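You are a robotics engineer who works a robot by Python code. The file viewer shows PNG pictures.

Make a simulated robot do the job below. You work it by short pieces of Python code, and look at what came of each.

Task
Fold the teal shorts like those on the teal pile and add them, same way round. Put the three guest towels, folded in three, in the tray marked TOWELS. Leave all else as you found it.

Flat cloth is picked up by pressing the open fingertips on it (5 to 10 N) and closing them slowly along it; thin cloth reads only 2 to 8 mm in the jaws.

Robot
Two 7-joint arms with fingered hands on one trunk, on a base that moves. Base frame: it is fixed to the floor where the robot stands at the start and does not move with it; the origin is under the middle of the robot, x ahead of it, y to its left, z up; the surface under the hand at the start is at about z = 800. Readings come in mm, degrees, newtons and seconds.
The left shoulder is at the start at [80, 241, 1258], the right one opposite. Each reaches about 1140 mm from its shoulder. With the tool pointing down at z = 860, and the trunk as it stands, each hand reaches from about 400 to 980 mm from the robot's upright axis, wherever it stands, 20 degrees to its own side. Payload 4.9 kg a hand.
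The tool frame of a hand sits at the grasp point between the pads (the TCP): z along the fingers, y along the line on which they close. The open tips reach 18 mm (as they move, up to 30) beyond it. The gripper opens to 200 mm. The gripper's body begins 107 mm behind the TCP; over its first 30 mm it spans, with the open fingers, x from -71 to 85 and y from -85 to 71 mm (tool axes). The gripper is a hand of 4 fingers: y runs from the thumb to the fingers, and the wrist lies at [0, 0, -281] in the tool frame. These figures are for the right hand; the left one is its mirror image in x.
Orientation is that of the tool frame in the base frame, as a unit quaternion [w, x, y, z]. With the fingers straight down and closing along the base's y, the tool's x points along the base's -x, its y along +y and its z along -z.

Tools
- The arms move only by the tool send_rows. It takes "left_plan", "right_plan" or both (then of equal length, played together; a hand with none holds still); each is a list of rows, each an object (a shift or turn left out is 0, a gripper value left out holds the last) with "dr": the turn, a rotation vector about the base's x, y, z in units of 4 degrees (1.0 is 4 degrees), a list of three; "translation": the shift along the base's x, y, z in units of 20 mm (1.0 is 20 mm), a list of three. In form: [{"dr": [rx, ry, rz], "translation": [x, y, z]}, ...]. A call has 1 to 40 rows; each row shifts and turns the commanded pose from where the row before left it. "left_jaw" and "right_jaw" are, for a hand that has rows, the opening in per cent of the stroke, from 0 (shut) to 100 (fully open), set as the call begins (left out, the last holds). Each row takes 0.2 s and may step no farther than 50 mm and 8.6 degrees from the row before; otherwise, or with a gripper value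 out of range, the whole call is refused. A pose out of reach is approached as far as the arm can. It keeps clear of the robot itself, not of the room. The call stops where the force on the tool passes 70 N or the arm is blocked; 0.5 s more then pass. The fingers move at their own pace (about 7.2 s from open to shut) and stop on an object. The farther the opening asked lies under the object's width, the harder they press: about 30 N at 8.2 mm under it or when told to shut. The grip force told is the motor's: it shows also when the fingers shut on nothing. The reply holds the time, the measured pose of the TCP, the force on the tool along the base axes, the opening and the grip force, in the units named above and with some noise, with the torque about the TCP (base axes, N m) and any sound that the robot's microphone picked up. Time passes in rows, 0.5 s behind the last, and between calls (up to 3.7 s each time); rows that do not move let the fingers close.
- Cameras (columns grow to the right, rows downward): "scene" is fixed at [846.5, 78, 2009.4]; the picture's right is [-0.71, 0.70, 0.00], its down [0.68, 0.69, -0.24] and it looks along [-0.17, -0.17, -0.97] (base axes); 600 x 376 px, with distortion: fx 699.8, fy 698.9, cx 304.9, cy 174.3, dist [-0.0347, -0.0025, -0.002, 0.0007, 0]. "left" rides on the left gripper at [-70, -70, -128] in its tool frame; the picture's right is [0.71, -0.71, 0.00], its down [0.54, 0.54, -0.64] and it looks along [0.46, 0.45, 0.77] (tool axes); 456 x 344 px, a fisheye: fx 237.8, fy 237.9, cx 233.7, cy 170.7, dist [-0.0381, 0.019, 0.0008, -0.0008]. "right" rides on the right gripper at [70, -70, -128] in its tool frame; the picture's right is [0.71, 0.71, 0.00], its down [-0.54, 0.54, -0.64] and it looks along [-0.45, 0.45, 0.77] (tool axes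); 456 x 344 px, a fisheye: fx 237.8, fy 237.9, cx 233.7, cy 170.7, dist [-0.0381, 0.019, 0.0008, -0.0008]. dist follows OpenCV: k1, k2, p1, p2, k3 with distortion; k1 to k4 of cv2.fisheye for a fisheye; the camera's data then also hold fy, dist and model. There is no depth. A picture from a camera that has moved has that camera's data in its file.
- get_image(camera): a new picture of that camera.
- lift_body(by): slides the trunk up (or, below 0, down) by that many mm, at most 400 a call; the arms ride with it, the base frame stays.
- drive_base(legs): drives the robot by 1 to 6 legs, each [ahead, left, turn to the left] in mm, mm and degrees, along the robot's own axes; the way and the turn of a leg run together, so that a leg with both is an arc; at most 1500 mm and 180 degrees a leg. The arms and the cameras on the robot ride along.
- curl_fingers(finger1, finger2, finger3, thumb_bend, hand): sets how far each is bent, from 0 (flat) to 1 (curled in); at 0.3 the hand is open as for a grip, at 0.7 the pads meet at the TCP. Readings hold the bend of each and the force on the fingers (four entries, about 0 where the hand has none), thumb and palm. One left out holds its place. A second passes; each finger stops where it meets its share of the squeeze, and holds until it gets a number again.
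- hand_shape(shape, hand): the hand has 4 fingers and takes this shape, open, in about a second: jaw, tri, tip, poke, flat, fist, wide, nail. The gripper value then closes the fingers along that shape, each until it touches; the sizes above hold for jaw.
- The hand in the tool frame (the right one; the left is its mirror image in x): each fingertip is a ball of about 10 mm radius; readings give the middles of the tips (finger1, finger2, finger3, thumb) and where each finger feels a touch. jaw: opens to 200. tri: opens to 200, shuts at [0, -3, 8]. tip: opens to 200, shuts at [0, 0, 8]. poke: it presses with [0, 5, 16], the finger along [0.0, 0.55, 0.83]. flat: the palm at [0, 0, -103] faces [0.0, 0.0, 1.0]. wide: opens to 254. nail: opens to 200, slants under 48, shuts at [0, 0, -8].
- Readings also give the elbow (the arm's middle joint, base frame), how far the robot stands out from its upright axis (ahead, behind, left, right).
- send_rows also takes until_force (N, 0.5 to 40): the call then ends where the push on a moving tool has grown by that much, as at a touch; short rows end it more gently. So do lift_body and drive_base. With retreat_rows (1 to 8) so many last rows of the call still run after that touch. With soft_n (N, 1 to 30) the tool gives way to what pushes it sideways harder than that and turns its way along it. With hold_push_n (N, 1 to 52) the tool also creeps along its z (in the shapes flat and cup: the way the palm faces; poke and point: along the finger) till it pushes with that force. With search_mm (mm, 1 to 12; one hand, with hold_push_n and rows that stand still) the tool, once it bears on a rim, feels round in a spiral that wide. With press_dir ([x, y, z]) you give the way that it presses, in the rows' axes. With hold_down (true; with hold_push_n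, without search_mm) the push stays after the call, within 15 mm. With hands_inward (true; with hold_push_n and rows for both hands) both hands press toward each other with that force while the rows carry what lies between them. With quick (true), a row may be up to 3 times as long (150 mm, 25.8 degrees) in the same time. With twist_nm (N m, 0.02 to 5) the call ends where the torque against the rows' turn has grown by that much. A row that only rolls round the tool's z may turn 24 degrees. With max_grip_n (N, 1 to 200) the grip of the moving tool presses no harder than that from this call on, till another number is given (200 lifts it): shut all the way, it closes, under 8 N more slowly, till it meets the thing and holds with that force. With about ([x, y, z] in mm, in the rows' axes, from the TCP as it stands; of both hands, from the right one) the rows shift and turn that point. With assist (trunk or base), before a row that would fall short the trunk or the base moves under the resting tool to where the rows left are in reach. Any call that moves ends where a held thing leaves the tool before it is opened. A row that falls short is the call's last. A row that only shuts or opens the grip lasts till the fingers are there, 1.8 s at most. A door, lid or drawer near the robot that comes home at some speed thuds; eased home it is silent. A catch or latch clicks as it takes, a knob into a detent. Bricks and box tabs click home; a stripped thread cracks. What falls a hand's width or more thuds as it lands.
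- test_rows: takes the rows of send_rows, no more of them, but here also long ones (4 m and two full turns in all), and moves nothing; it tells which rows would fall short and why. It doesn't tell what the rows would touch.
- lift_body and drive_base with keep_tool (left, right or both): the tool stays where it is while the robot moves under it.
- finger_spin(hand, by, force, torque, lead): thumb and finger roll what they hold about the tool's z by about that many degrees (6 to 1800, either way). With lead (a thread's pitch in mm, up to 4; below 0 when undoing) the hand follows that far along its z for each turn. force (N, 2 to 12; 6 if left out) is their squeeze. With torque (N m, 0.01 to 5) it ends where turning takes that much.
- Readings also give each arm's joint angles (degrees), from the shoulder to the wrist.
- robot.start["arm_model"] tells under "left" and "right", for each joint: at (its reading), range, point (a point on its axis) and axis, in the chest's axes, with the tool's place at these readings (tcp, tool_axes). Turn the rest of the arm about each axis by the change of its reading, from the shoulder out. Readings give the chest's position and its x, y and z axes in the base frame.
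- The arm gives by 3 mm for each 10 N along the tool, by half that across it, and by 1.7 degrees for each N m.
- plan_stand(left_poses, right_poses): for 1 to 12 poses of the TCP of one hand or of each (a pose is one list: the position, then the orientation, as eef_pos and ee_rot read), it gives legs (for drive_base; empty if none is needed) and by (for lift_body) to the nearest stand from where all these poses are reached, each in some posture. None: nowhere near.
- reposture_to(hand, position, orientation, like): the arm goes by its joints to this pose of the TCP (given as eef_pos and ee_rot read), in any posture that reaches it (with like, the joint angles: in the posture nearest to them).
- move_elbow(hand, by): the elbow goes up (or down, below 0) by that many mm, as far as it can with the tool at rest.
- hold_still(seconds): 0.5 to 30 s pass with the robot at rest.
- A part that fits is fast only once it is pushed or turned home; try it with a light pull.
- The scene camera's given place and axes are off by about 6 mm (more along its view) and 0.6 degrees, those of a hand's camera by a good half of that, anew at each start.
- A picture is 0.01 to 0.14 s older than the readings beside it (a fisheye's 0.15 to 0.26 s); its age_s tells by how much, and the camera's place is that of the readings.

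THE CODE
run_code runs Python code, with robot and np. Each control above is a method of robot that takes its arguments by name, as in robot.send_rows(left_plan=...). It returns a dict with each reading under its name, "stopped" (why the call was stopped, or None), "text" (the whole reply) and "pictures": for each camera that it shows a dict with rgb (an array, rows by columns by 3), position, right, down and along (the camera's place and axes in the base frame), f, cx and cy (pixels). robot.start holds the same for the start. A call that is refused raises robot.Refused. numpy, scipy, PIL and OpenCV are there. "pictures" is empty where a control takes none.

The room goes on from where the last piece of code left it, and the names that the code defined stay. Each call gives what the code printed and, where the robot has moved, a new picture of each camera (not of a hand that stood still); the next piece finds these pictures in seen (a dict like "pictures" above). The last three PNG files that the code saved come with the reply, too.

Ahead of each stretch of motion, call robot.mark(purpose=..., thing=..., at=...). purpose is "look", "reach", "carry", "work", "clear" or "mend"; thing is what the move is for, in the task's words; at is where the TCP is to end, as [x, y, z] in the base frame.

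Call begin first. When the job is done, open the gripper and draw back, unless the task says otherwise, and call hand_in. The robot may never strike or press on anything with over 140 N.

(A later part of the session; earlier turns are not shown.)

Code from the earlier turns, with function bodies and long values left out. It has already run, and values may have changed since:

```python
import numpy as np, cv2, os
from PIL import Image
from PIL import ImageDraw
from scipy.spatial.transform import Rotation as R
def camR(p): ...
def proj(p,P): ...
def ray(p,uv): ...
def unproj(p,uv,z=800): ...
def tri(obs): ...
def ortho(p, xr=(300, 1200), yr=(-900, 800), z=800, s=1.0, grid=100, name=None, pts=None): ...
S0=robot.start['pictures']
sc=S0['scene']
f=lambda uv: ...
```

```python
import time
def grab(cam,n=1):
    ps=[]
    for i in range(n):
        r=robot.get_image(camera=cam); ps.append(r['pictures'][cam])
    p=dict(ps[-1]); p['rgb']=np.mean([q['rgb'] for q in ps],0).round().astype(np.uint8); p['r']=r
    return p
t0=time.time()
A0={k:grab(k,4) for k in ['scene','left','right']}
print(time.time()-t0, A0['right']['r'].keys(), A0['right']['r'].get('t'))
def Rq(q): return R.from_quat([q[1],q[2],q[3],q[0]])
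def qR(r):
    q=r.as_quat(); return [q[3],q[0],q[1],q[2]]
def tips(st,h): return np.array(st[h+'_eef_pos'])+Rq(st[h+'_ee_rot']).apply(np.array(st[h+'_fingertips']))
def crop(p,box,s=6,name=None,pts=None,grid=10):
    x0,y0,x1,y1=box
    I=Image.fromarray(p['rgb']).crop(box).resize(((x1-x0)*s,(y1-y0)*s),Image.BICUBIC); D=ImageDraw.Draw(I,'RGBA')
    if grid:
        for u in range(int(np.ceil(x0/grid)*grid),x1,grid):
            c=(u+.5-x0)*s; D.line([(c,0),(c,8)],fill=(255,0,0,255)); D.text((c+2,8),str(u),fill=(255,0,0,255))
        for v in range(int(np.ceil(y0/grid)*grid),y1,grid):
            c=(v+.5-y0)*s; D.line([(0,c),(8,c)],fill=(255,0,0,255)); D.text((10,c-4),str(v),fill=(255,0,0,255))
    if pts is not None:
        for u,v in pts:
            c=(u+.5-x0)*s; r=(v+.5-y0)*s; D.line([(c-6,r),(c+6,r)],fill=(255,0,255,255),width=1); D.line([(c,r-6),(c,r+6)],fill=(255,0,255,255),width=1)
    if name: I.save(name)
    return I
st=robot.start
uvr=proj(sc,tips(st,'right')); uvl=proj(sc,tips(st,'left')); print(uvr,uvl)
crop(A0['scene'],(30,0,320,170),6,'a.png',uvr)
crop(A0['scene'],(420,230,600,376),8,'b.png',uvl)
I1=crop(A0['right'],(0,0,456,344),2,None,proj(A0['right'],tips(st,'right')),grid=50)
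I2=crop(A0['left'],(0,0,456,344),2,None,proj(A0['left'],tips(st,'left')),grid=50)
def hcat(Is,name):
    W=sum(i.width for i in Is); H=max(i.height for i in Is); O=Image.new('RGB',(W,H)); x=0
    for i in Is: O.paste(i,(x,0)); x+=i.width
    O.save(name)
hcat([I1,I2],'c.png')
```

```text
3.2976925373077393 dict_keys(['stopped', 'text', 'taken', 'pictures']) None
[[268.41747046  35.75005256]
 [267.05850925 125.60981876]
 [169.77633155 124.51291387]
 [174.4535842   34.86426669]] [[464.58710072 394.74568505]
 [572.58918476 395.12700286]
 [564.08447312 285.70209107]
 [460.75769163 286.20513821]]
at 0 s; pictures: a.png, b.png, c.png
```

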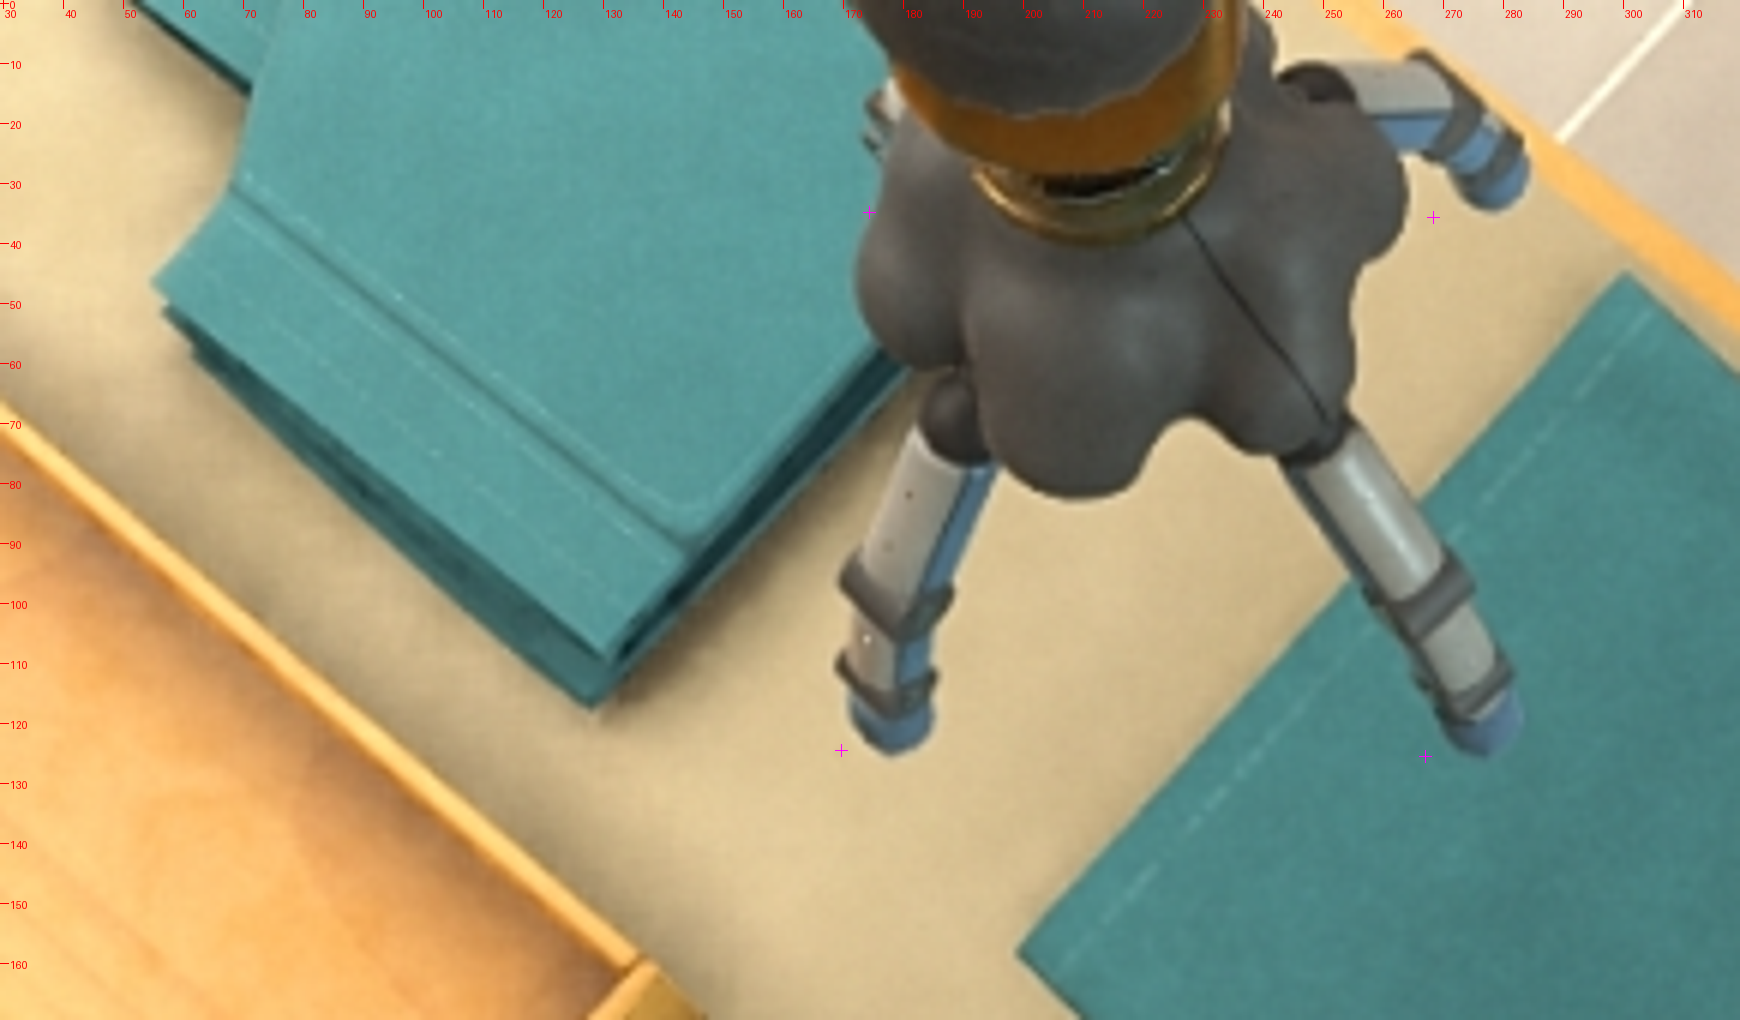

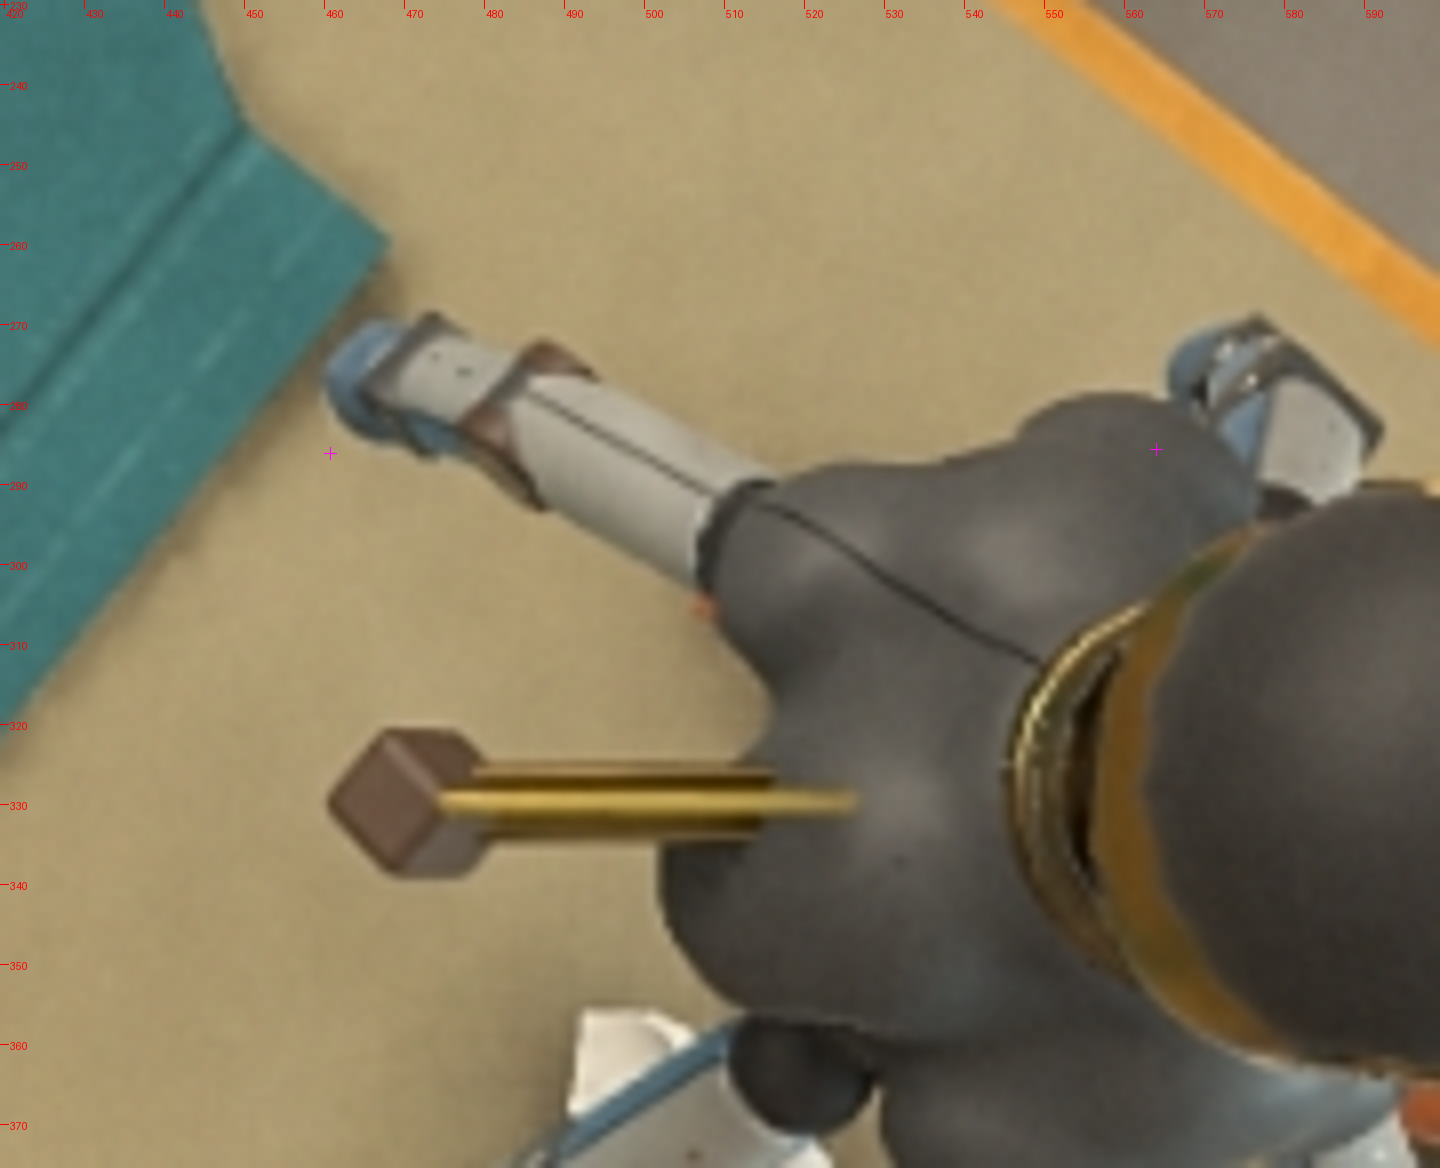

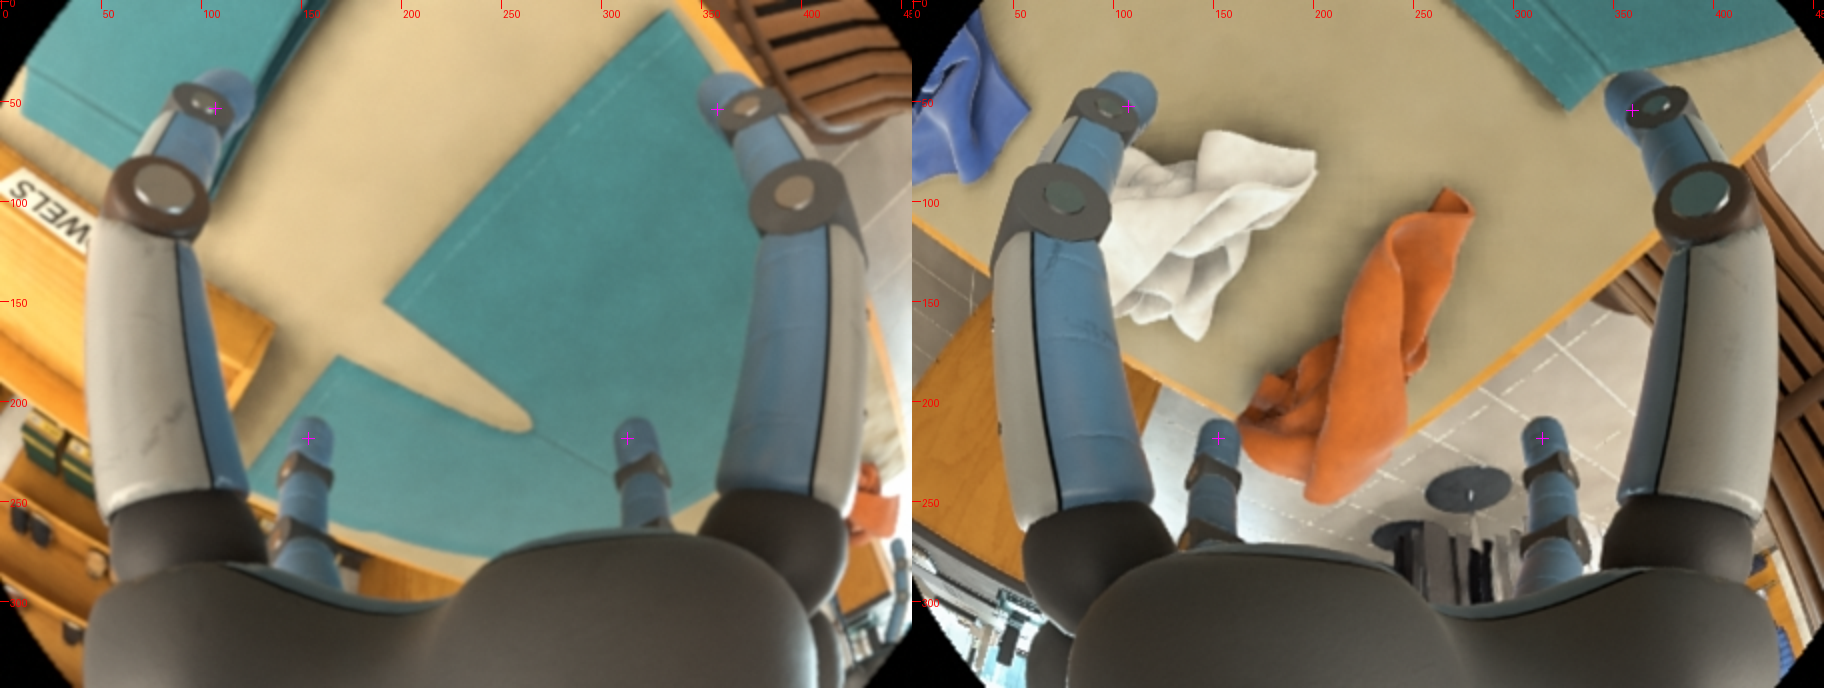

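```python
from scipy.optimize import least_squares
CAL={'scene':np.zeros(6),'left':np.zeros(6),'right':np.zeros(6)}
def corr(p,cam,c=None):
    c=CAL[cam] if c is None else c
    q=dict(p); M=camR(p)  # rows are axes
    M2=R.from_rotvec(np.radians(c[3:])).as_matrix()@M
    q['position']=np.array(p['position'])+c[:3]@M
    q['right'],q['down'],q['along']=M2; q['cal']=True
    return q
tr=tips(st,'right'); tl=tips(st,'left')
FIX=[('scene',sc,tr[0],(278.2,28.2),1),('scene',sc,tr[1],(276,118.8),1),('scene',sc,tr[2],(178,118.3),1),('scene',sc,tl[2],(571.5,276.5),1),('scene',sc,tl[3],(467,277),1),
 ('right',S0['right'],tr[1],(317,218),1.5),('right',S0['right'],tr[2],(156,218),1.5),('right',S0['right'],tr[0],(364,51),3),('right',S0['right'],tr[3],(111,50),3),
 ('left',S0['left'],tl[1],(153,219),1.5),('left',S0['left'],tl[2],(315,218),1.5),('left',S0['left'],tl[0],(106,51),3),('left',S0['left'],tl[3],(362,51),3)]
PTS=[[('scene',sc,f((599,476))),('right',S0['right'],f((576,454)))],
[('scene',sc,f((904,137))),('right',S0['right'],f((1003,14)))],
[('scene',sc,f((521,563))),('right',S0['right'],f((508,533)))],
[('scene',sc,f((802,720))),('right',S0['right'],f((800,645)))],
[('scene',sc,f((1406,779))),('left',S0['left'],f((986,167)))]]
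def calib(zprior=(803,5)):
    X0=[tri([(p,uv) for c,p,uv in o])[0][:2] for o in PTS]
    def res(x):
        C={'scene':x[:6],'left':x[6:12],'right':x[12:18]}; z=x[18]; r=[]
        r+=list(x[:6]/[5,5,8,.5,.5,.5]); r+=list(x[6:12]/[2,2,3,.3,.3,.3]); r+=list(x[12:18]/[2,2,3,.3,.3,.3]); r.append((z-zprior[0])/zprior[1])
        for c,p,P,uv,s in FIX: r+=list((proj(corr(p,c,C[c]),P)-uv)/s)
        for i,o in enumerate(PTS):
            P=np.r_[x[19+2*i:21+2*i],z]
            for c,p,uv in o: r+=list((proj(corr(p,c,C[c]),P)-uv)/0.8)
        return np.array(r)
    s=least_squares(res,np.r_[np.zeros(18),zprior[0],np.ravel(X0)])
    CAL['scene'],CAL['left'],CAL['right']=s.x[:6],s.x[6:12],s.x[12:18]
    print({k:v.round(2) for k,v in CAL.items()},s.x[18],s.x[19:].reshape(-1,2).round(1)); print(s.fun.round(1))
calib()
scc=corr(A0['scene'],'scene')
for n,uv in dict(hem_near_out=(904,137),hem_near_in=(599,476),hem_far_in=(521,563),hem_far_out=(190,930),crotch=(802,720),waist_near=(1406,779),waist_near2=(1354,737),seam=(1134,1003),notch=(1108,345),notch2=(450,1108)).items():
    print(n,unproj(scc,f(uv),803).round())
ortho(scc,xr=(350,1200),yr=(-850,450),s=1.4,z=803,name='a.png')
```

```text
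{'scene': array([-1.86,  1.68, -6.56,  0.55,  0.58, -0.1 ]), 'left': array([-0.07,  0.52,  2.16,  0.14,  0.06, -0.09]), 'right': array([-2.15,  1.02,  1.09,  0.05,  0.21,  0.08])} 802.7933590010015 [[ 771.  -287.7]
 [ 489.6 -313.5]
 [ 840.1 -281.6]
 [ 786.9  -96.4]
 [ 564.1  173.2]]
[-0.4  0.3 -0.8  1.1  1.2 -0.2 -0.   0.3  0.7  0.5  0.2 -0.3 -1.1  0.5
  0.4  0.2  0.7  0.3 -0.  -1.7  0.5 -0.6 -0.6  0.8 -0.9  0.   0.5  1.4
  0.5 -0.2  0.   0.1 -0.1 -0.5  0.6 -0.1  0.2 -0.3 -0.4  0.5  0.1  0.1
 -0.2 -0.3  0.3  0.2 -0.  -0.2  0.1 -0.   0.5  0.1 -0.3  0.  -0.3 -0.
  0.3  0.1  0.  -0.1 -0.1 -0.6 -0.1 -0.2  0.5]
hem_near_out [[ 489. -314.  803.]]
hem_near_in [[ 771. -288.  803.]]
hem_far_in [[ 840. -281.  803.]]
hem_far_out [[1121. -256.  803.]]
crotch [[787. -97. 803.]]
waist_near [[564. 174. 803.]]
waist_near2 [[567. 136. 803.]]
seam [[766. 151. 803.]]
notch [[ 497. -130.  803.]]
notch2 [[1080.  -78.  803.]]
at 0 s; pictures: a.png
```

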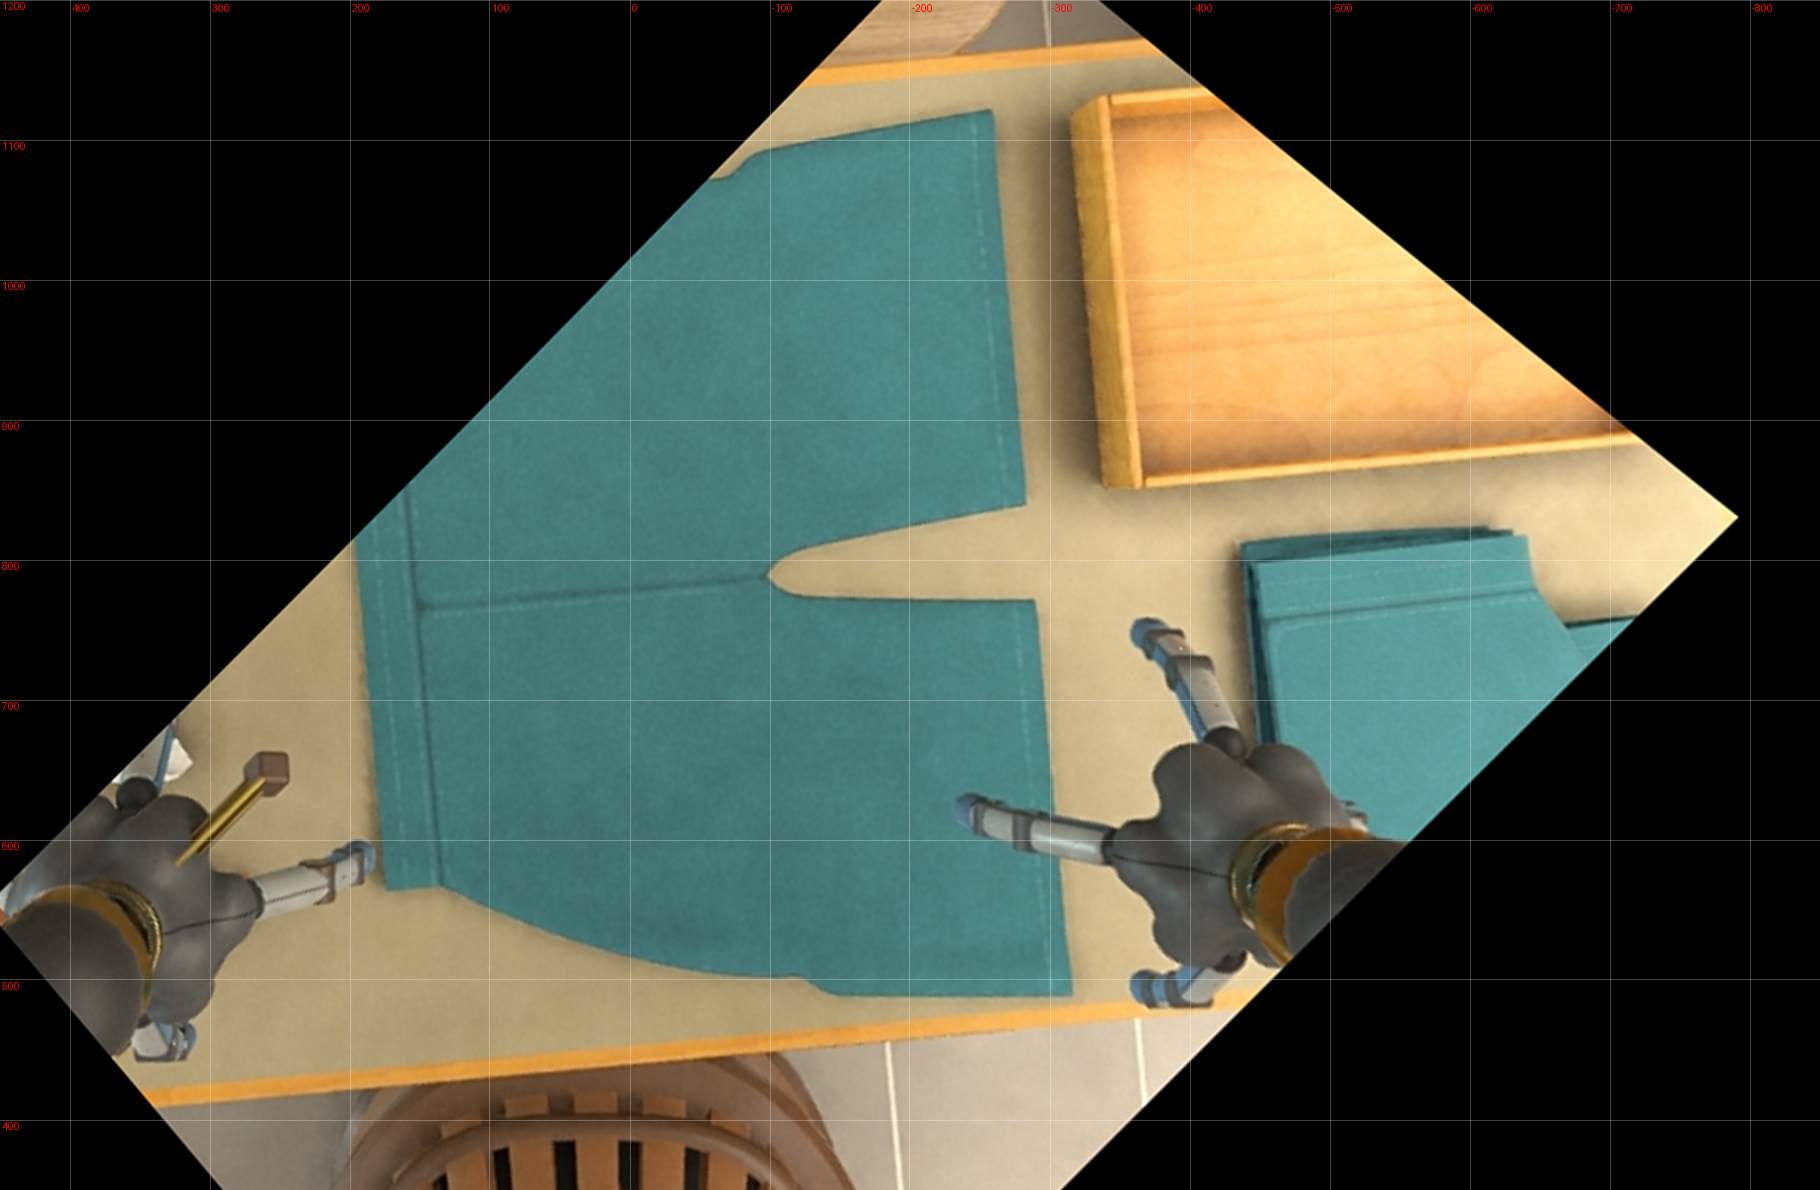

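```python
from scipy.spatial.transform import Slerp
from scipy.interpolate import CubicSpline, PchipInterpolator
ST=dict(robot.start)
TA=5.15; ev=np.array([np.cos(np.radians(TA)),np.sin(np.radians(TA)),0]); eu=np.array([-ev[1],ev[0],0]); ez=np.array([0,0,1.]); O=np.array([805.,-285,0])
def W(v,u,z): return O+v*ev+u*eu+z*ez
def VU(P): P=np.asarray(P,float); d=np.r_[P[:2],0]-O; return np.array([d@ev,d@eu])
R0=R.from_quat([0,1,0,0])
def Rz(a): return R.from_euler('z',a,degrees=True)
def Rax(ax,a): return R.from_rotvec(np.asarray(ax,float)/np.linalg.norm(ax)*np.radians(a))
def Y(a): return Rz(a)*R0
def pose(h): return np.array(ST[h+'_eef_pos'],float),Rq(ST[h+'_ee_rot'])
def yaw_of(r):
    y=r.apply([0,1,0]); return np.degrees(np.arctan2(-y[0],y[1]))
def rows_from(P,Rs):
    rows=[]
    for i in range(1,len(P)):
        rows.append({'translation':[float(x) for x in (P[i]-P[i-1])/20],'dr':[float(x) for x in np.degrees((Rs[i]*Rs[i-1].inv()).as_rotvec())/4]})
    return rows
def upd(r):
    for k,v in r.items():
        if k not in('pictures','text'): ST[k]=v
    return r
def brief(r=None):
    s=f"t={ST['t']} stopped={ST.get('stopped')} base={ST.get('robot x, y, heading')} chest={ST.get('chest position')}\n"
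    for h in('left','right'):
        p,q=pose(h)
        s+=f" {h}: p={p.round(1)} vu={VU(p).round(0)} yaw={yaw_of(q):.1f} z={q.apply([0,0,1]).round(2)} F={ST[h+'_ft_force']} open={ST[h+'_opening']} grip={ST[h+'_grip_force']} ff={ST[h+'_finger forces']} J={ST[h+'_joint angles']}\n"
    print(s,end='')
def test(L=None,Rr=None,stand=None):
    # L, Rr: lists of (pos, rot); stand=(x,y,heading) tests as if the base stood there
    kw={}
    for h,ps in(('left',L),('right',Rr)):
        if ps is None: continue
        if stand is not None:
            b=ST['robot x, y, heading']; T=Rz(b[2]-stand[2])
            ps=[(T.apply(p-np.array([stand[0],stand[1],0]))+np.array([b[0],b[1],0]),T*q) for p,q in ps]
        p0,q0=pose(h); kw[h+'_plan']=rows_from([p0]+[p for p,q in ps],[q0]+[q for p,q in ps])
    return robot.test_rows(**kw)['text']
print(robot.plan_stand(left_poses=[list(W(180,460,820))+qR(Y(-85)),list(W(-180,460,830))+qR(Y(-85))],right_poses=[list(W(295,20,820))+qR(Y(5)),list(W(0,20,1110))+qR(Y(50)),list(W(-295,20,830))+qR(Y(95))])['text'])
for stand in [(130,0,15),(150,0,10),(175,0,5)]:
    Ls=[(W(180*np.cos(a),460,820+180*np.sin(a)),Y(-85)) for a in np.radians([0,45,90,135,180])]
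    Rs=[(W(295*np.cos(a),20,820+295*np.sin(a)),Y(5+np.degrees(a)/2)) for a in np.radians([0,45,90,135,180])]
    print(stand,test(Ls,Rs,stand))
    Rs=[(W(295*np.cos(a),20,820+295*np.sin(a)),Y(-85)) for a in np.radians([0,45,90,135,180])]
    print(stand,test(Ls,Rs,stand))
```

```text
legs: [[375.0, 150.0, 0.0], [0.0, 0.0, 15.0]]
by: 100.0
(130, 0, 15) right hand would fall short: row 5 (row 5: joint 4 at its end (1 is at the shoulder); short by 204.0 mm and 20.0 degrees; the last pose is in reach with the trunk moved by 100.0 mm; with assist the robot looks for a place from which the rows are in reach)
left fingertips at the last pose, as now bent (base frame): [[454.0, -81.0, 813.0], [582.0, 8.0, 813.0], [493.0, 136.0, 813.0], [366.0, 47.0, 813.0]]
right fingertips at the last pose, as now bent (base frame): [[264.0, -493.0, 813.0], [176.0, -366.0, 813.0], [303.0, -278.0, 813.0], [392.0, -405.0, 813.0]]
(130, 0, 15) right hand would fall short: row 5 (row 5: joint 4 at its end (1 is at the shoulder); short by 204.0 mm and 0.0 degrees; the last pose is in reach with the trunk moved by 100.0 mm; with assist the robot looks for a place from which the rows are in reach)
left fingertips at the last pose, as now bent (base frame): [[454.0, -81.0, 813.0], [582.0, 8.0, 813.0], [493.0, 136.0, 813.0], [366.0, 47.0, 813.0]]
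right fingertips at the last pose, as now bent (base frame): [[303.0, -278.0, 813.0], [391.0, -405.0, 813.0], [264.0, -493.0, 813.0], [175.0, -366.0, 813.0]]
(150, 0, 10) right hand would fall short: row 5 (row 5: joint 4 at its end (1 is at the shoulder); short by 215.0 mm and 21.0 degrees; the last pose is in reach with the trunk moved by 100.0 mm; with assist the robot looks for a place from which the rows are in reach)
left fingertips at the last pose, as now bent (base frame): [[440.0, -37.0, 813.0], [559.0, 63.0, 813.0], [459.0, 182.0, 813.0], [340.0, 83.0, 813.0]]
right fingertips at the last pose, as now bent (base frame): [[286.0, -464.0, 813.0], [188.0, -345.0, 813.0], [306.0, -247.0, 813.0], [406.0, -365.0, 813.0]]
(150, 0, 10) right hand would fall short: row 5 (row 5: joint 4 at its end (1 is at the shoulder); short by 215.0 mm and 0.0 degrees; the last pose is in reach with the trunk moved by 100.0 mm; with assist the robot looks for a place from which the rows are in reach)
left fingertips at the last pose, as now bent (base frame): [[440.0, -37.0, 813.0], [559.0, 63.0, 813.0], [459.0, 182.0, 813.0], [340.0, 83.0, 813.0]]
right fingertips at the last pose, as now bent (base frame): [[306.0, -247.0, 813.0], [405.0, -365.0, 813.0], [286.0, -464.0, 813.0], [187.0, -345.0, 813.0]]
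(175, 0, 5) right hand would fall short: row 4, 5 (row 4: joint 4 at its end (1 is at the shoulder); short by 4.0 mm and 0.0 degrees; the last pose is in reach with the trunk moved by 100.0 mm; with assist the robot looks for a place from which the rows are in reach)
left fingertips at the last pose, as now bent (base frame): [[416.0, 4.0, 813.0], [526.0, 114.0, 813.0], [416.0, 224.0, 813.0], [306.0, 115.0, 813.0]]
right fingertips at the last pose, as now bent (base frame): [[300.0, -434.0, 813.0], [192.0, -325.0, 813.0], [301.0, -216.0, 813.0], [411.0, -326.0, 813.0]]
(175, 0, 5) right hand would fall short: row 4, 5 (row 4: joint 4 at its end (1 is at the shoulder); short by 4.0 mm and 0.0 degrees; the last pose is in reach with the trunk moved by 100.0 mm; with assist the robot looks for a place from which the rows are in reach)
left fingertips at the last pose, as now bent (base frame): [[416.0, 4.0, 813.0], [526.0, 114.0, 813.0], [416.0, 224.0, 813.0], [306.0, 115.0, 813.0]]
right fingertips at the last pose, as now bent (base frame): [[301.0, -216.0, 813.0], [410.0, -326.0, 813.0], [300.0, -434.0, 813.0], [191.0, -325.0, 813.0]]
at 0 s; pictures: scene
```

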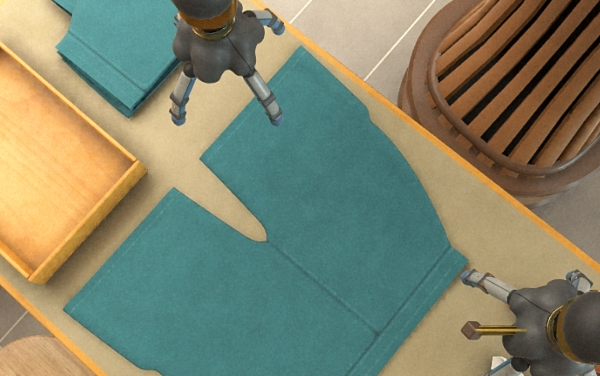

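```python
robot.mark(purpose="reach",thing="teal shorts",at=[float(x) for x in W(292,24,830)])
r=upd(robot.drive_base(legs=[[133,-61,15.3]]))
print(r['text'])
```

```text
t: 2.2
left_eef_pos: [660.3, 402.2, 974.7]
left_ee_rot: [-0.001, -0.134, 0.991, 0.0]
left_ft_force: [-1.9, -0.9, -1.6]
left_moment: [0.12, -0.48, -0.1]
left_opening: 199.8
left_grip_force: 0.0
left_shape: jaw
left_bend: [0.3, 0.3, 0.3, 0.3]
left_finger forces: [0.1, 0.0, 0.1, 0.1, 0.0, 0.0]
left_fingertips: [[-109.9, 0.0, 7.8], [-0.2, 110.7, 8.2], [110.1, -0.6, 8.0], [0.3, -108.8, 7.5]]
left_joint angles: [58.6, 83.2, -85.0, 113.8, 85.6, -97.3, 144.6]
left_elbow: [311.0, 628.0, 1209.0]
right_eef_pos: [847.2, -172.1, 960.0]
right_ee_rot: [-0.001, -0.134, 0.991, -0.001]
right_ft_force: [0.2, -1.2, 0.6]
right_moment: [0.24, 0.06, 0.07]
right_opening: 199.8
right_grip_force: 0.0
right_shape: jaw
right_bend: [0.3, 0.3, 0.3, 0.3]
right_finger forces: [0.0, 0.1, 0.0, 0.0, 0.1, 0.0]
right_fingertips: [[108.6, -0.2, 8.4], [-0.2, 109.4, 8.1], [-108.7, -0.4, 7.6], [0.2, -109.9, 8.2]]
right_joint angles: [58.7, 80.8, -84.5, 108.7, 82.8, -98.0, -40.9]
right_elbow: [629.0, -525.0, 1191.0]
trunk travel left (down, up): [-276.0, 564.0]
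robot x, y, heading: [138.5, -38.5, 15.6]
stands out: [770.0, 300.0, 680.0, 680.0]
chest position: [142.7, -40.3, 1258.2]
chest axes: [[0.9637, 0.2669, -0.0047], [-0.2669, 0.9637, 0.0002], [0.0045, 0.0011, 1.0]]
at 2 s; pictures: scene, right, left
```

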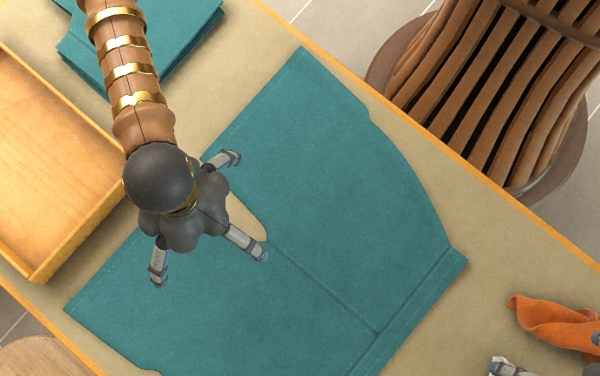

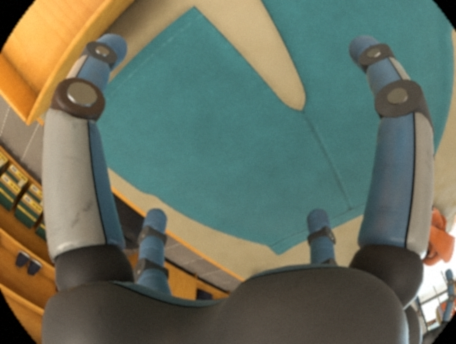

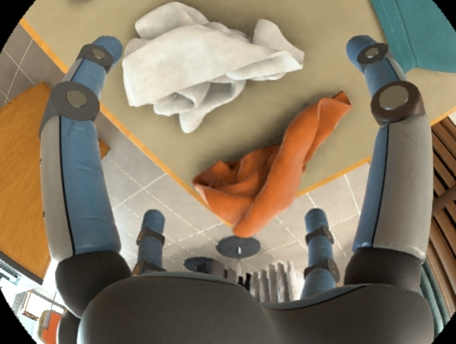

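```python
def G(cam,n=2): return corr(grab(cam,n),cam)
A1={k:G(k,3) for k in ['scene','left','right']}
crop(A1['scene'],(30,0,280,140),7,'a.png',proj(A1['scene'],tips(ST,'right')))
hcat([ortho(A1['right'],xr=(600,1200),yr=(-400,300),z=803,s=1.2),ortho(A1['scene'],xr=(600,1200),yr=(-400,300),z=803,s=1.2)],'b.png')
ortho(A1['left'],xr=(350,1000),yr=(100,750),z=815,s=1.6,name='c.png')
# finger joints of the thumb from the right camera (plane x=+12 in tool frame)
p=A1['right']; P0,Q0=pose('right')
for n,uv in dict(dip=(103,52),pip=(82,95),base=(95,265)).items():
    v=Q0.inv().apply(ray(p,uv)[0]); o=Q0.inv().apply(p['position']-P0); t=(13-o[0])/v[0]; print(n,(o+t*v).round())
```

```text
dip [  13. -104.  -25.]
pip [ 13. -91. -60.]
base [  13.  -61. -108.]
at 2 s; pictures: a.png, b.png, c.png
```

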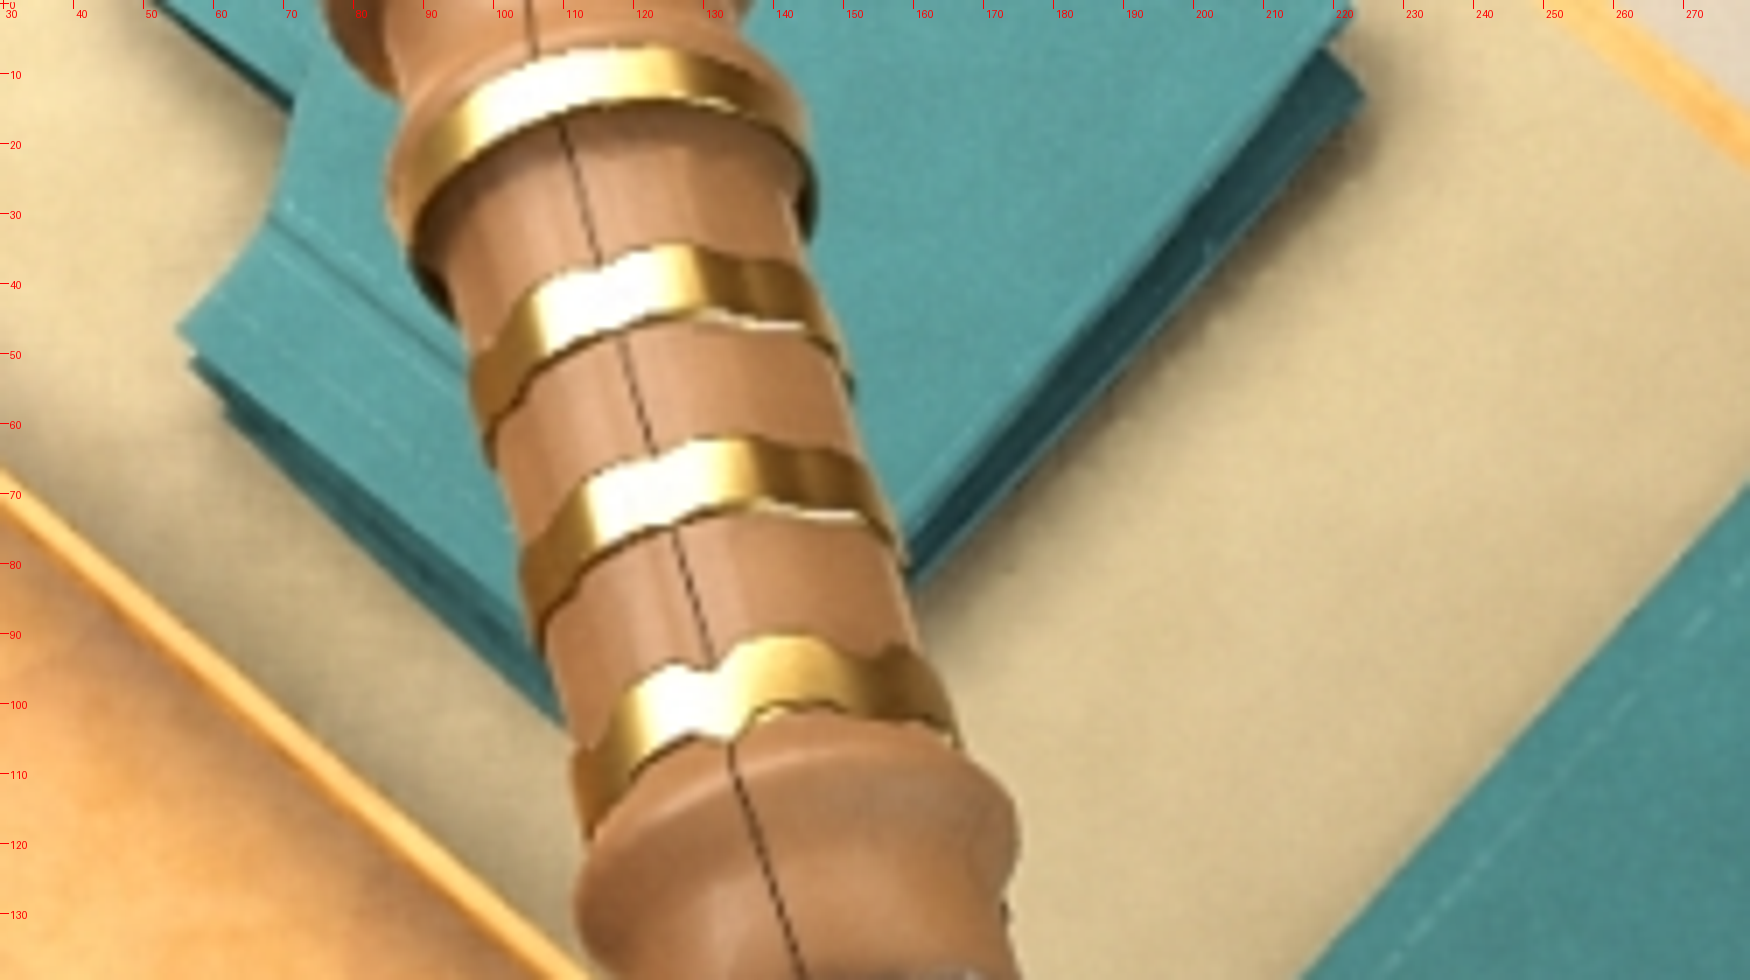

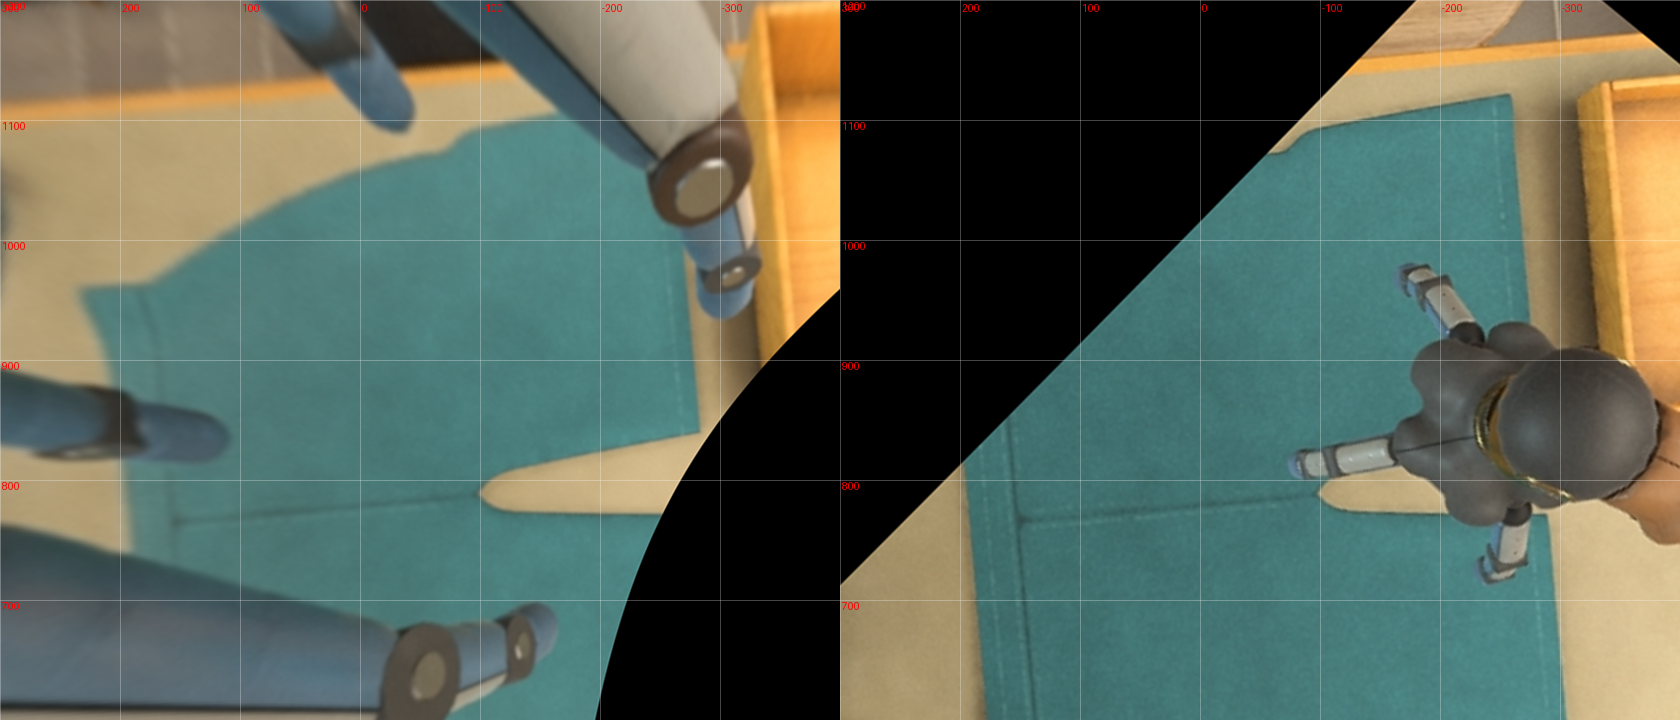

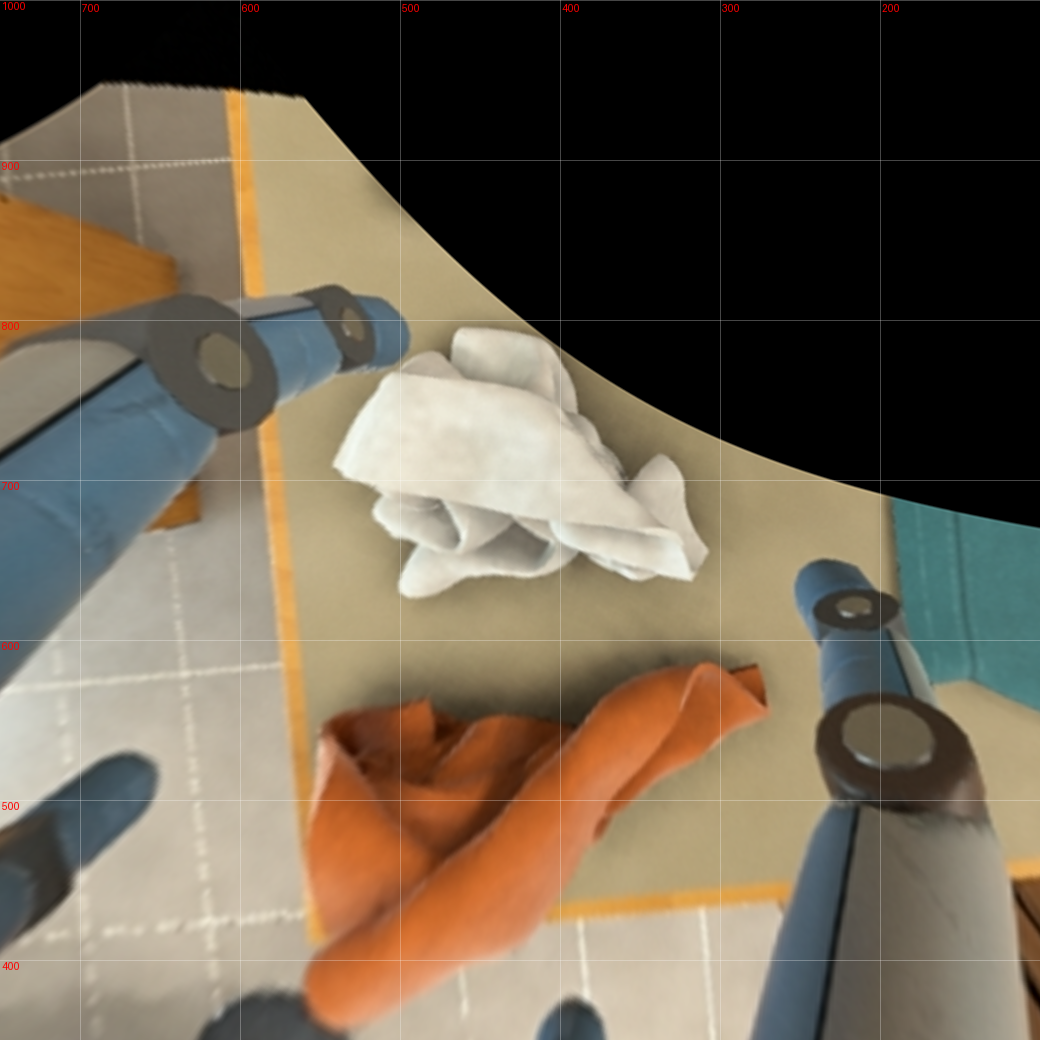

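```python
def ease(n,a=0.25):
    t=(np.arange(n)+.5)/n; w=np.minimum(1,np.minimum(t,1-t)/a) if a>0 else np.ones(n); w=0.25+0.75*w
    return np.r_[0,np.cumsum(w)/w.sum()]
def path(h,wps,n,a=0.25,ts=None,start=None):
    p0,q0=pose(h) if start is None else start
    P=[p0]; Q=[q0]
    for w in wps:
        P.append(np.array(w[0],float)); Q.append(w[1] if w[1] is not None else Q[-1])
    P=np.array(P)
    if ts is None:
        d=np.linalg.norm(np.diff(P,axis=0),axis=1)+np.array([np.degrees((Q[i+1]*Q[i].inv()).magnitude()) for i in range(len(Q)-1)])*1.5+1e-3
        ts=np.r_[0,np.cumsum(d)/d.sum()]
    ts=np.array(ts,float); ts[-1]=1
    s=np.clip(ease(n,a),0,1)
    Pi=PchipInterpolator(ts,P)(s) if len(P)>2 else P[0]+np.outer(s,P[1]-P[0])
    Qi=Slerp(ts,R.concatenate(Q))(s)
    return rows_from(Pi,[Qi[i] for i in range(n+1)])
def okrows(rows,mm=48,deg=8.4):
    return max(np.linalg.norm(r['translation'])*20 for r in rows)<=mm and max(np.linalg.norm(r['dr'])*4 for r in rows)<=deg
def plans(L=None,Rr=None,n=None,mm=40,deg=8.3,a=0.25,ts=None):
    m=n or 2
    while True:
        kw={}
        if L is not None: kw['left_plan']=path('left',L,m,a,ts)
        if Rr is not None: kw['right_plan']=path('right',Rr,m,a,ts)
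        if all(okrows(v,mm,deg) for v in kw.values()): return kw
        m+=1
        if m>40: raise ValueError('too long')
def jawp(mm): return float(np.clip(mm/2,0,100))
def move(L=None,Rr=None,n=None,mm=40,deg=8.3,a=0.25,ts=None,lj=None,rj=None,check=True,tail=0,**kw):
    pl=plans(L,Rr,n,mm,deg,a,ts)
    if check:
        t=robot.test_rows(**pl)['text']
        if 'fall short' in t: print('TEST:',t); raise RuntimeError('would fall short')
    for k in pl: pl[k]=pl[k]+[{'translation':[0,0,0]}]*tail
    if lj is not None: kw['left_jaw']=jawp(lj)
    if rj is not None: kw['right_jaw']=jawp(rj)
    r=upd(robot.send_rows(**pl,**kw)); print('rows',len(list(pl.values())[0])); brief(); extra(r); return r
def extra(r):
    for l in r['text'].split('\n'):
        k=l.split(':')[0]
        if not any(k.startswith(s) for s in('t','left_','right_','robot x','stands','chest')) or k.startswith('th') or k.startswith('to'): print('  >',l)
def dry(L=None,Rr=None,**kw):
    pl=plans(L,Rr,**kw); print(len(list(pl.values())[0]),robot.test_rows(**pl)['text'])
def mark(purpose,thing,at): robot.mark(purpose=purpose,thing=thing,at=[round(float(x),1) for x in at])
sc1=A1['scene']
print('pile bottom corners',VU(unproj(sc1,(128,117.5),805)[0]),VU(unproj(sc1,(224.5,13),805)[0]))
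Lw=[(W(100,540,960),Y(-45)),(W(175,460,890),Y(-84.85))]
Rw=[(W(170,80,960),Y(-60)),(W(292,26,900),Y(-129.85))]
dry(Lw,Rw,n=25)
mark('reach','teal shorts',W(292,26,820))
upd(robot.hand_shape(shape='tip',hand='left'))
print(ST['left_fingertips'])
r=move(Lw,Rw,n=26,lj=50,rj=50)
print(ST['left_fingertips'],ST['right_fingertips'])
```

```text
pile bottom corners [  -6.87871382 -150.74764752] [-274.37320659 -153.09805353]
25 every row is in reach
left fingertips at the last pose, as now bent (base frame): [[947.0, 79.0, 883.0], [1047.0, 198.0, 883.0], [927.0, 298.0, 883.0], [828.0, 178.0, 883.0]]
right fingertips at the last pose, as now bent (base frame): [[1162.0, -149.0, 893.0], [1176.0, -303.0, 893.0], [1023.0, -316.0, 893.0], [1008.0, -162.0, 893.0]]
[[-143.1, 0.4, -10.1], [-0.2, 110.7, 8.2], [142.7, 0.1, -10.6], [0.3, -108.8, 7.5]]
rows 26
t=9.6 stopped=None base=[138.4, -38.6, 15.6] chest=[144.8, -41.3, 1258.0]
 left: p=[937.2 188.8 890.7] vu=[174. 460.] yaw=-84.7 z=[ 0. -0. -1.] F=[-0.6, 1.6, 0.1] open=50.3 grip=0.1 ff=[0.1, 0.0, 0.0, 0.0, 0.1, 0.0] J=[12.1, 82.4, -88.5, 60.6, 82.5, -87.1, 38.5]
 right: p=[1093.  -232.4  901.1] vu=[292.  27.] yaw=-129.7 z=[-0. -0. -1.] F=[-1.3, 0.3, 0.3] open=50.3 grip=0.0 ff=[0.1, 0.0, 0.0, 0.0, 0.1, 0.0] J=[38.0, 78.6, -76.8, 51.2, 72.7, -92.8, 66.6]
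  > left joints allow a turn about the tool's z of: [210.0, -130.0]
  > right joints allow a turn about the tool's z of: [110.0, -230.0]
[[-146.4, 0.1, -12.9], [-0.4, 34.6, 7.6], [145.1, -0.2, -13.4], [0.4, -34.6, 7.8]] [[34.1, 0.0, 8.2], [0.2, 33.7, 8.1], [-33.8, 0.0, 8.1], [-0.4, -35.4, 8.0]]
at 10 s; pictures: scene, right, left
```

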